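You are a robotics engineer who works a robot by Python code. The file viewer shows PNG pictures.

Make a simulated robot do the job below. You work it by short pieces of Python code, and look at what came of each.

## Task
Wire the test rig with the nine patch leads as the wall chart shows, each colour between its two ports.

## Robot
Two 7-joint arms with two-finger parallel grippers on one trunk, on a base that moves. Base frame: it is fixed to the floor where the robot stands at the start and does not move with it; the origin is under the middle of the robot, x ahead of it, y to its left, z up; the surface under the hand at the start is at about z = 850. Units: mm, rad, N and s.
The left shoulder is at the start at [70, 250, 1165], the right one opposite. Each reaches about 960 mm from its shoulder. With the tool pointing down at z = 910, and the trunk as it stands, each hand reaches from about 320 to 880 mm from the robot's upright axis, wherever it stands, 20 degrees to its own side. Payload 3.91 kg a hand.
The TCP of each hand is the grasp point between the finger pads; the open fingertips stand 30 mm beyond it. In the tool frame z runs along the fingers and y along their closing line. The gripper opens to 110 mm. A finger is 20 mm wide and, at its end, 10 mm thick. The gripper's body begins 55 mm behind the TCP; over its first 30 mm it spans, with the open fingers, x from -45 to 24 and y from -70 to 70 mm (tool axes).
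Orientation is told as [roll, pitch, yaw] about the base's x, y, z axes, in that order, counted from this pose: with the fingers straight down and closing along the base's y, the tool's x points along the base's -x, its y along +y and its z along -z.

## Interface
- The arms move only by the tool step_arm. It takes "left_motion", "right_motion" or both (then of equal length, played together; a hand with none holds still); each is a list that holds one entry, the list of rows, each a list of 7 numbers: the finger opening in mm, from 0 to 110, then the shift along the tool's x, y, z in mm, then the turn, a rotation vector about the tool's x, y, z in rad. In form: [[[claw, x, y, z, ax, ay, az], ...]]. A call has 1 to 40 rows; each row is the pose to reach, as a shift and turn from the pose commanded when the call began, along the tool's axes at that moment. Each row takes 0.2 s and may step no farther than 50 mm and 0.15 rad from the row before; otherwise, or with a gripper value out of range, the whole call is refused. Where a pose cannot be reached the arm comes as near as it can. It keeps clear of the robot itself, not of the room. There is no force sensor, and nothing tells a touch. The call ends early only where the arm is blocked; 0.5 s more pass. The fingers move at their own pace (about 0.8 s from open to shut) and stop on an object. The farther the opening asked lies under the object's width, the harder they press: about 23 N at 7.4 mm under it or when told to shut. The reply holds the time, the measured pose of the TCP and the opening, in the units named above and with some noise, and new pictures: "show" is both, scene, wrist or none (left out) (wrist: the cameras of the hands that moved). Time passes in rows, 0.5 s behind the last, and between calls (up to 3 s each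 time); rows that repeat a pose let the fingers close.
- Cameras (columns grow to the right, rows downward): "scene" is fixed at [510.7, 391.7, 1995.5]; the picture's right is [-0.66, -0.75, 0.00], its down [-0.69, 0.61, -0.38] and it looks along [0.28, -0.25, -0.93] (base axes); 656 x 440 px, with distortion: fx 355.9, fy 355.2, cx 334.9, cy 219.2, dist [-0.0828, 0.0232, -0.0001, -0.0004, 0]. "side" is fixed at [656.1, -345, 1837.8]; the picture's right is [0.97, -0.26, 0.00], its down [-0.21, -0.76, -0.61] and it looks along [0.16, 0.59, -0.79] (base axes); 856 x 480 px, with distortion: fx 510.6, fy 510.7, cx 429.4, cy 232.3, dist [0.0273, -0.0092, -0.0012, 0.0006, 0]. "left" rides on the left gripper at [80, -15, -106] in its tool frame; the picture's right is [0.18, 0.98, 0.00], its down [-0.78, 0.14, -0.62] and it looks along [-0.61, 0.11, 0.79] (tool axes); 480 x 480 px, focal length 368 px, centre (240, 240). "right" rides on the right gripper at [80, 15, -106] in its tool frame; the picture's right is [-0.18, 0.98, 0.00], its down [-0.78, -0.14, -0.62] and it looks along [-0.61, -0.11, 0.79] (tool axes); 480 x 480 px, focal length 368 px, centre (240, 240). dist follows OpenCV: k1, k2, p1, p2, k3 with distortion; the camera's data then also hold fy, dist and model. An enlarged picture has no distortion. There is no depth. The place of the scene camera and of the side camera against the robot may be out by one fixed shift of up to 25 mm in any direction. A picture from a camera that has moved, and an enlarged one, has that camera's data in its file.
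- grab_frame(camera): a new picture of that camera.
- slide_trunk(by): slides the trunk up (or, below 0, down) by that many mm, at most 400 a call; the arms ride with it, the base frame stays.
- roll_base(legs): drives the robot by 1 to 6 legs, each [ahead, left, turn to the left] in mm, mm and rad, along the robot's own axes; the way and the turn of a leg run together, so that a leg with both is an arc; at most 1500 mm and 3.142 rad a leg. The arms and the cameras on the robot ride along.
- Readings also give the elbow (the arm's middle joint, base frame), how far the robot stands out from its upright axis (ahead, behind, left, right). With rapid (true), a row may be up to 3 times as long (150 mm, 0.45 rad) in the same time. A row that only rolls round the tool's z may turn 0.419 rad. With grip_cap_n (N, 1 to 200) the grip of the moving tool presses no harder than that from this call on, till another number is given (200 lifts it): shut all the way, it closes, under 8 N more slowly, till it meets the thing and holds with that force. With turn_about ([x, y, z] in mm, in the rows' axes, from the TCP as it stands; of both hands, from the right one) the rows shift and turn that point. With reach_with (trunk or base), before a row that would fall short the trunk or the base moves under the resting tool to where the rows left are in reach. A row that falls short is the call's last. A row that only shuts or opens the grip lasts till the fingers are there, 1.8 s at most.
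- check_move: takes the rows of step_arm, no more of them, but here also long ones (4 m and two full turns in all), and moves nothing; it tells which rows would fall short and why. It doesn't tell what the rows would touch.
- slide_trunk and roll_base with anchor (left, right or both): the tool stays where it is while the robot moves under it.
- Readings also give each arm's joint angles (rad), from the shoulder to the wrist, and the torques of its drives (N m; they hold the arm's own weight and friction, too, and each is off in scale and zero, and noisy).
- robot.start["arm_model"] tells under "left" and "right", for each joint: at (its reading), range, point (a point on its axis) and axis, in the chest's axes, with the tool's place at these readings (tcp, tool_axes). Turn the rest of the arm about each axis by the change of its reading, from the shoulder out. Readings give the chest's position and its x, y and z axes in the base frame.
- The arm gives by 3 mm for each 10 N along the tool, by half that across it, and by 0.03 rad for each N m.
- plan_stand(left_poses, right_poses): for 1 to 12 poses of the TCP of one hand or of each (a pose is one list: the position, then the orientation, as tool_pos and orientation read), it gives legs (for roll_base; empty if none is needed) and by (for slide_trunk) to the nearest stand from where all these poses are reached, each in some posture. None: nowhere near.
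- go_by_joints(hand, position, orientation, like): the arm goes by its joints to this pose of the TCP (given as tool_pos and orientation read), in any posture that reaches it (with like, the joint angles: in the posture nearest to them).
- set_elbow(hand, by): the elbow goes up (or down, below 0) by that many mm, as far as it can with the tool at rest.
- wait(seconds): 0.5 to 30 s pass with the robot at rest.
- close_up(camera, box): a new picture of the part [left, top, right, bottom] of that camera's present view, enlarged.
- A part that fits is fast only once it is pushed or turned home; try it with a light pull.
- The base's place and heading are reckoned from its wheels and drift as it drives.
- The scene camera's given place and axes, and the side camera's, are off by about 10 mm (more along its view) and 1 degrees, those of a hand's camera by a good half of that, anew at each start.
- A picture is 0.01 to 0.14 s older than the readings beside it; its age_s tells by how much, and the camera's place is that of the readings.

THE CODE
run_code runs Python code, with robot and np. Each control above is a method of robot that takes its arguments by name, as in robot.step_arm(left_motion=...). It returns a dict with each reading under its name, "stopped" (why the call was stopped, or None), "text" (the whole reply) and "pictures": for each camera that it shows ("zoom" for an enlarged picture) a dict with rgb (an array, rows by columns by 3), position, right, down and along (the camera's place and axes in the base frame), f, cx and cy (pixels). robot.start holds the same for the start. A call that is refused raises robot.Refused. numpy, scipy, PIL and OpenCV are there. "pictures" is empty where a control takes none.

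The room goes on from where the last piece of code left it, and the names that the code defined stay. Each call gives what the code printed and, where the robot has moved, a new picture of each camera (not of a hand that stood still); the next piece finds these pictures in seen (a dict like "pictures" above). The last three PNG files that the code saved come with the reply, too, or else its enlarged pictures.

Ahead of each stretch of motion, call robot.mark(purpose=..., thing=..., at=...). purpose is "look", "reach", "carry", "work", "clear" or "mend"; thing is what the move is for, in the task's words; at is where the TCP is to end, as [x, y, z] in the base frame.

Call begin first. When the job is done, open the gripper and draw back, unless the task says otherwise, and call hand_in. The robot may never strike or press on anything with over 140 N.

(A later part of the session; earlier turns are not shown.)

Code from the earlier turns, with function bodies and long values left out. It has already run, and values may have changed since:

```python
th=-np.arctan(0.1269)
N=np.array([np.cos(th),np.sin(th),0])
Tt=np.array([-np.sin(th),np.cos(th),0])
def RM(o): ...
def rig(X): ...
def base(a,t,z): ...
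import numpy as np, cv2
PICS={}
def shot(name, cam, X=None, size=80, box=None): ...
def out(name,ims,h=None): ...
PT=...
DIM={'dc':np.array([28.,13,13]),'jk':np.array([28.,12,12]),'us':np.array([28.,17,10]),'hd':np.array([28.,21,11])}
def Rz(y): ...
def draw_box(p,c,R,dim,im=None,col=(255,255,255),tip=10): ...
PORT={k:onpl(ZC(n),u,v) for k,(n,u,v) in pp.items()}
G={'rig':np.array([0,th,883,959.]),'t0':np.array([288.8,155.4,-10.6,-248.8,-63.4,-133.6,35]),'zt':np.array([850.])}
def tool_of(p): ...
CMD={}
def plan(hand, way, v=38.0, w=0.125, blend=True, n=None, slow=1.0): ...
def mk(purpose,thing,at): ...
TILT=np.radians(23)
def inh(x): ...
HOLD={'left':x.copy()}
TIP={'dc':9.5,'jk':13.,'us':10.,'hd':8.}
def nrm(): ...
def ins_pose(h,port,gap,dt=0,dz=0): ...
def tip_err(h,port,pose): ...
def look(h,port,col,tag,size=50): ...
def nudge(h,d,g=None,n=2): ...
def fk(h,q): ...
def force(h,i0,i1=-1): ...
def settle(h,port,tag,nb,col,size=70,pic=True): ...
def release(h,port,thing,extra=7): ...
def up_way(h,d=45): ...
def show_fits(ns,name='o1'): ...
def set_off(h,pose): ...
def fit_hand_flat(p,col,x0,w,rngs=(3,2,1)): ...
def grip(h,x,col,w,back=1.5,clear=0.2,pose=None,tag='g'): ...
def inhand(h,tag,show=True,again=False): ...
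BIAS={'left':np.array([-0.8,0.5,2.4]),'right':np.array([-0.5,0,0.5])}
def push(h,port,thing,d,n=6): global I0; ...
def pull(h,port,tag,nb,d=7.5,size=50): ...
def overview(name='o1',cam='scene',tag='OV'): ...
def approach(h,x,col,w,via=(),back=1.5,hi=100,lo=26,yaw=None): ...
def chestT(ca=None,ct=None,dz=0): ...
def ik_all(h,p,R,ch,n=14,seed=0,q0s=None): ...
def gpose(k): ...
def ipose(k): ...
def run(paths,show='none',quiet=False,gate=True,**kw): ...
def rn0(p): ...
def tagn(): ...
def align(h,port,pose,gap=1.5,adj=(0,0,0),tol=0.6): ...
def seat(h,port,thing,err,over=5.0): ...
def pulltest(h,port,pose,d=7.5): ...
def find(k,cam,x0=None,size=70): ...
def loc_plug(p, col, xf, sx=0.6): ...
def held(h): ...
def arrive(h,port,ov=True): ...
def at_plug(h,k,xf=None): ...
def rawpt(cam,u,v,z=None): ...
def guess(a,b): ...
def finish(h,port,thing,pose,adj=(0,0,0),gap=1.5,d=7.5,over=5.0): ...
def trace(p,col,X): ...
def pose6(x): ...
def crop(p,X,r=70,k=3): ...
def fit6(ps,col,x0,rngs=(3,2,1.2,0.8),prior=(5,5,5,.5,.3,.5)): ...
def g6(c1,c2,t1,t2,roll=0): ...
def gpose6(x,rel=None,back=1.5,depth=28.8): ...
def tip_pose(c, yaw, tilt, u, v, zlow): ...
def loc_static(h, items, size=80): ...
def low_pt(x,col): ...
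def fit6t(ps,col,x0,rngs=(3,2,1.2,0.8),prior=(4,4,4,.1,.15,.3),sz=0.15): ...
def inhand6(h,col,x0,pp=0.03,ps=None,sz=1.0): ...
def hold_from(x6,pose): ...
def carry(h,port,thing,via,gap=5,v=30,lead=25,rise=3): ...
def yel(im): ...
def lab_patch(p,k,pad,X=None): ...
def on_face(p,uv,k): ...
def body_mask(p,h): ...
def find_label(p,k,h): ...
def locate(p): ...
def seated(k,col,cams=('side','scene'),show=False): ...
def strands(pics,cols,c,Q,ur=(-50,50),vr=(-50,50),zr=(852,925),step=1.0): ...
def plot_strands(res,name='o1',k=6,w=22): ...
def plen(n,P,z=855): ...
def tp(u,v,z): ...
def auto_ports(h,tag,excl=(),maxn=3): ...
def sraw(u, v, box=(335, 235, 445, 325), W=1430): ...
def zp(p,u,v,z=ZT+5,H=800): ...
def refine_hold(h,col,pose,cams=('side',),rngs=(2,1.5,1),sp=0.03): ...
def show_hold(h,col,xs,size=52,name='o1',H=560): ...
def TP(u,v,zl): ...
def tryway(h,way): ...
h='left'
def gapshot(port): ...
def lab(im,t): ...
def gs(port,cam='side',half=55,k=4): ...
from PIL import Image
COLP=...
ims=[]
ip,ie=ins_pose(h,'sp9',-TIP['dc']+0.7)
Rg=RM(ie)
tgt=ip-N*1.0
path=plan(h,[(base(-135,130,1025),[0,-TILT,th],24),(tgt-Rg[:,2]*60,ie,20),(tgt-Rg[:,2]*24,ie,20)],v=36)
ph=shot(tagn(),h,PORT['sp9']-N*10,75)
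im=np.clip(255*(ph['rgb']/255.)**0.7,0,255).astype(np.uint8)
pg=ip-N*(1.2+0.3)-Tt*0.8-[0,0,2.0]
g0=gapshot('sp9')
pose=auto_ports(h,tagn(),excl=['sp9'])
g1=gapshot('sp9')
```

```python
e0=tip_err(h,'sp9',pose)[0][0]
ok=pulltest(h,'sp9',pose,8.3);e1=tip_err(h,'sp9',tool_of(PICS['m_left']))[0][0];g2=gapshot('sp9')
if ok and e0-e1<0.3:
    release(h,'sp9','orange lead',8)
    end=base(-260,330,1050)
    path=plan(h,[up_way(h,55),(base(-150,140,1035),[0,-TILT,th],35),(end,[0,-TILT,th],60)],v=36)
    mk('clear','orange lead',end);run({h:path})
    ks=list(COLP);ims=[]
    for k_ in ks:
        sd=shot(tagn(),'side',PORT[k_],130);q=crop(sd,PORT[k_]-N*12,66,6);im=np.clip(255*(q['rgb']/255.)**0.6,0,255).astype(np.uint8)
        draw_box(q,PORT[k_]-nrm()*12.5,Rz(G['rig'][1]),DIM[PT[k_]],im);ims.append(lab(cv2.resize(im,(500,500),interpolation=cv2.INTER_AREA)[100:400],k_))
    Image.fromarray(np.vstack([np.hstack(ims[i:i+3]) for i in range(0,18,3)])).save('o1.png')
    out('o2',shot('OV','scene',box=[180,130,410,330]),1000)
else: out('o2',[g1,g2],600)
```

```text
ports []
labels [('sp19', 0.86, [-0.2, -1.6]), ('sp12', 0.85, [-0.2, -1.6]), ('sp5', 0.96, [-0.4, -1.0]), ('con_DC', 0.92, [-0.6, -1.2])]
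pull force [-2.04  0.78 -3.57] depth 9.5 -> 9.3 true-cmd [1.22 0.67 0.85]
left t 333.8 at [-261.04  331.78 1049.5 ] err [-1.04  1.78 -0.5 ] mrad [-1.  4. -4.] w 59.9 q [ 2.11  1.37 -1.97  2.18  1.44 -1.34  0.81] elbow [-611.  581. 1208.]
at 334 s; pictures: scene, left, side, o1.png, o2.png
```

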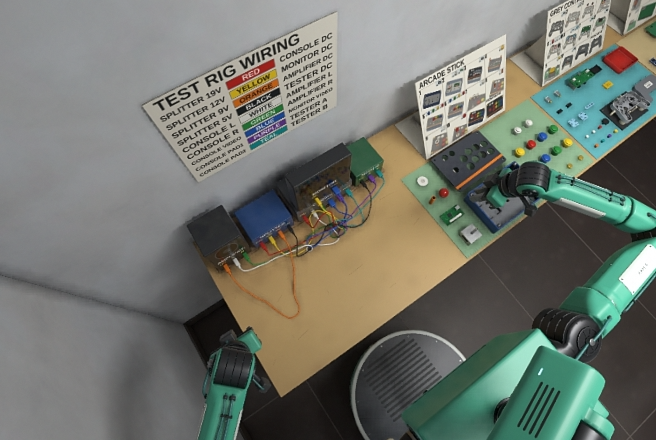

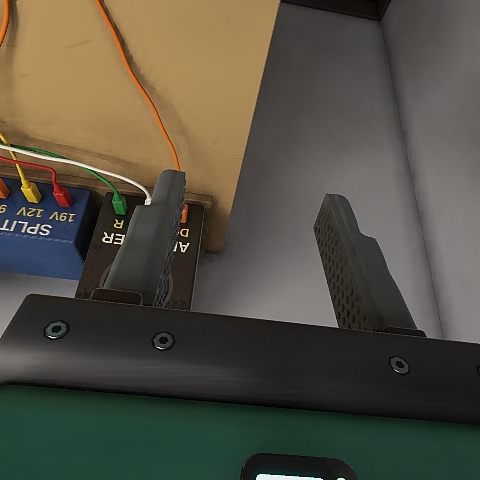

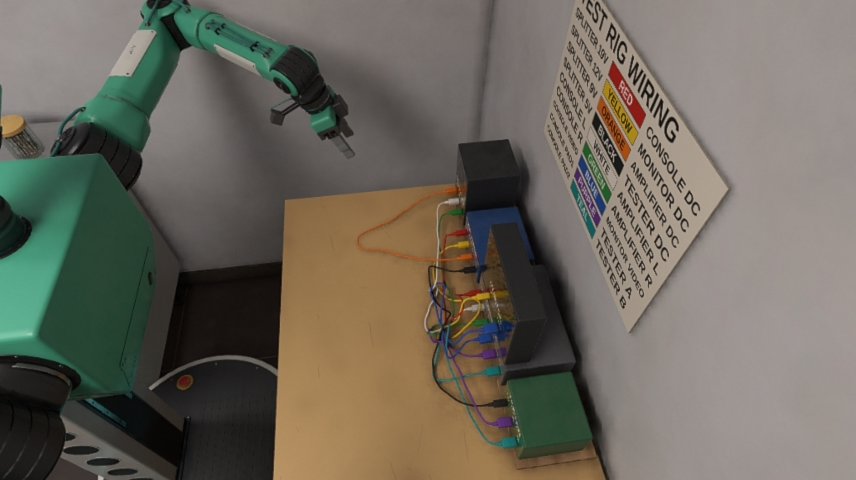

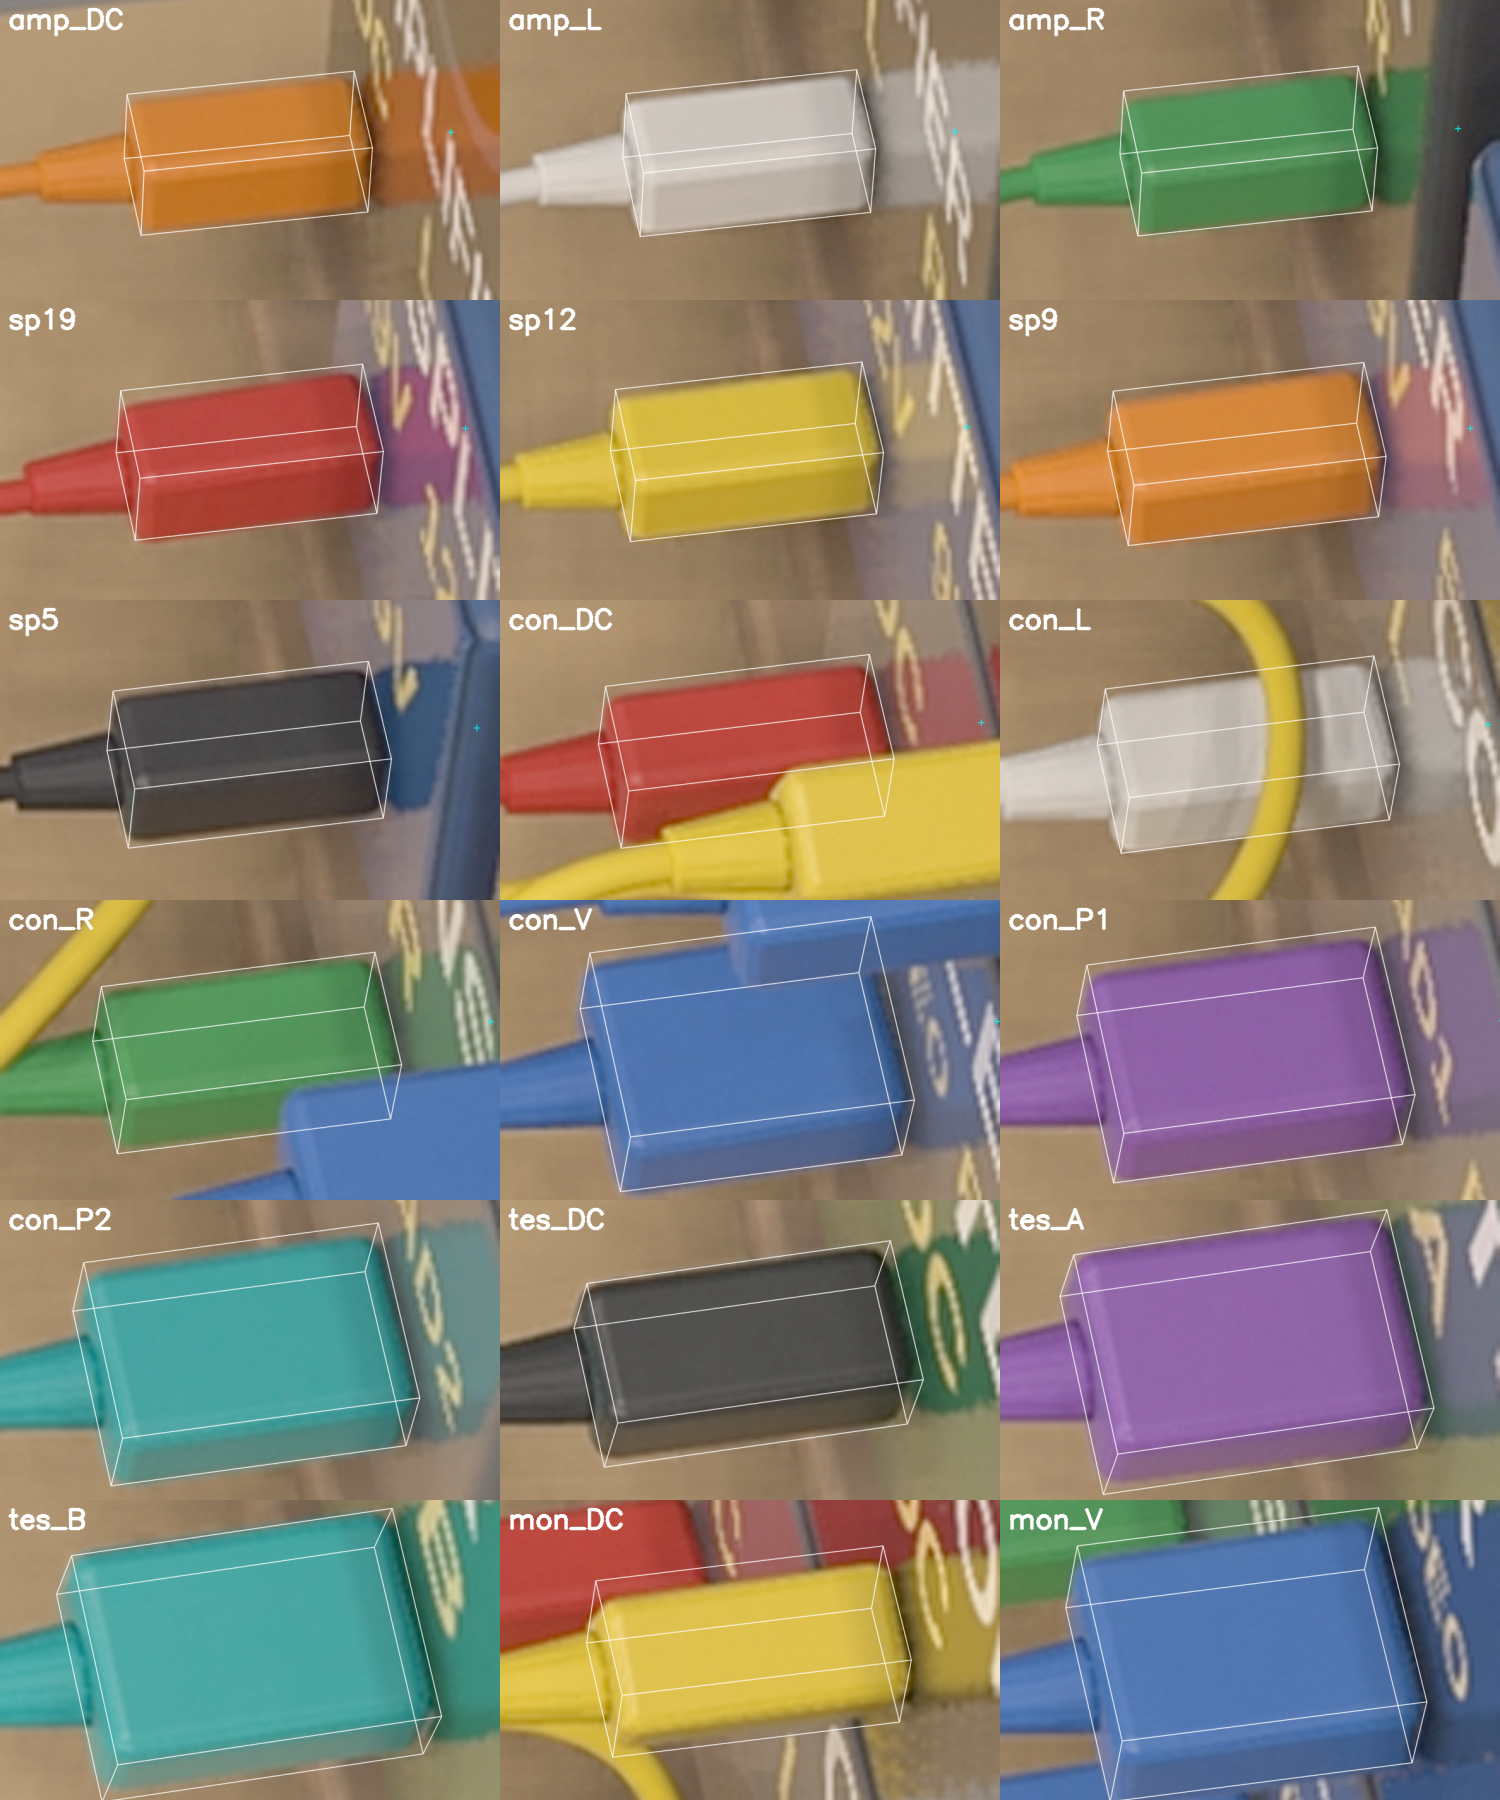

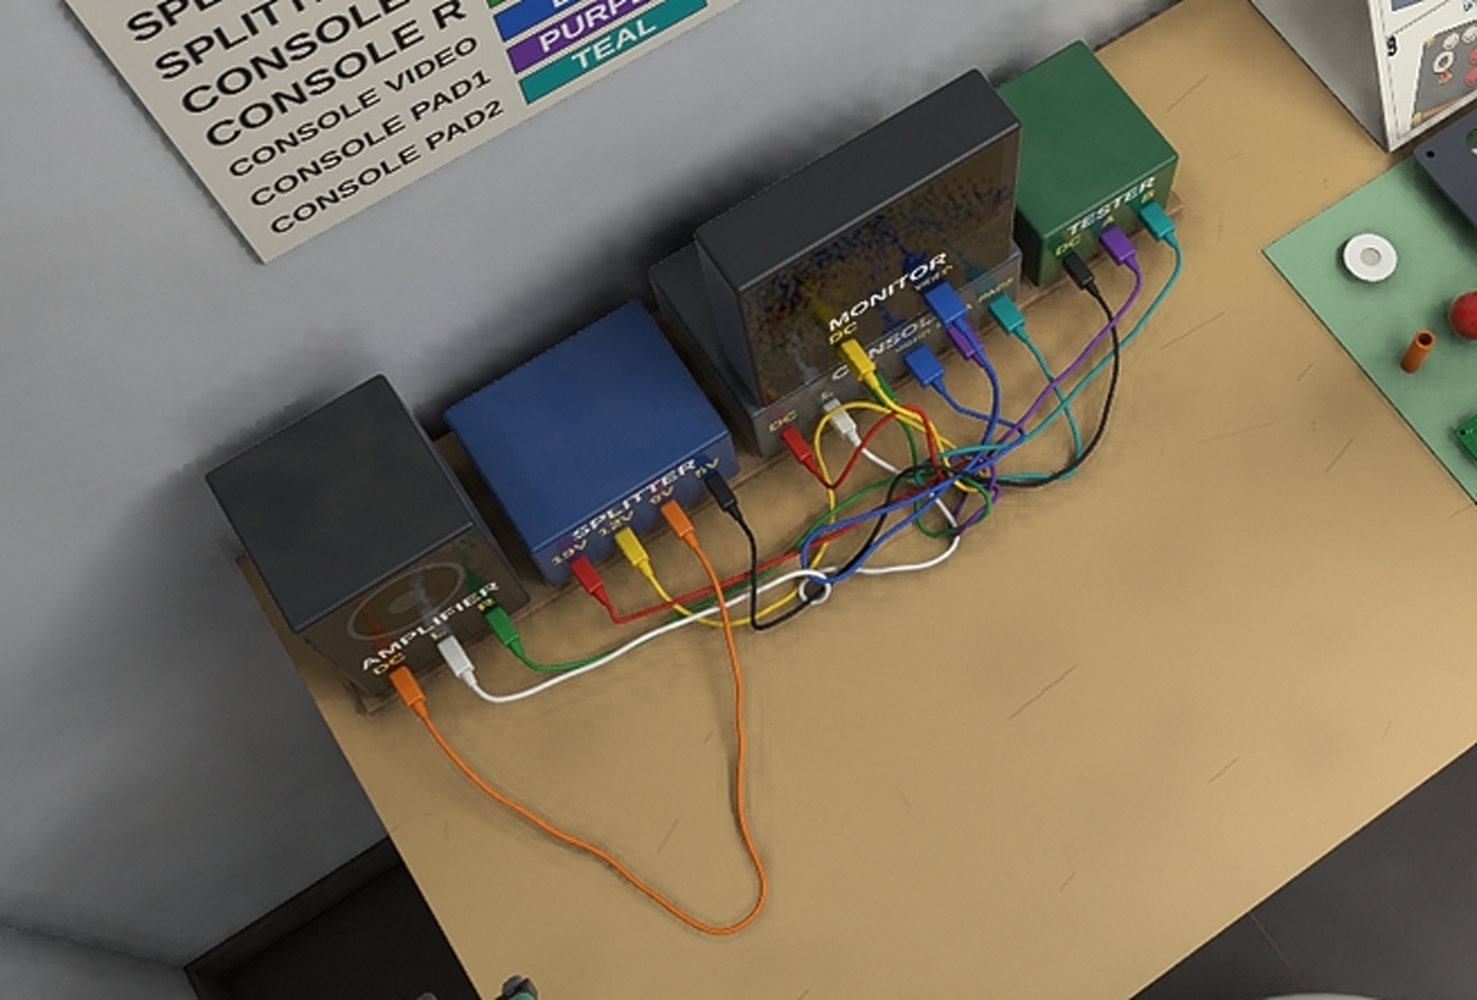

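Request:
hand_in()

```text
Handed in.
```

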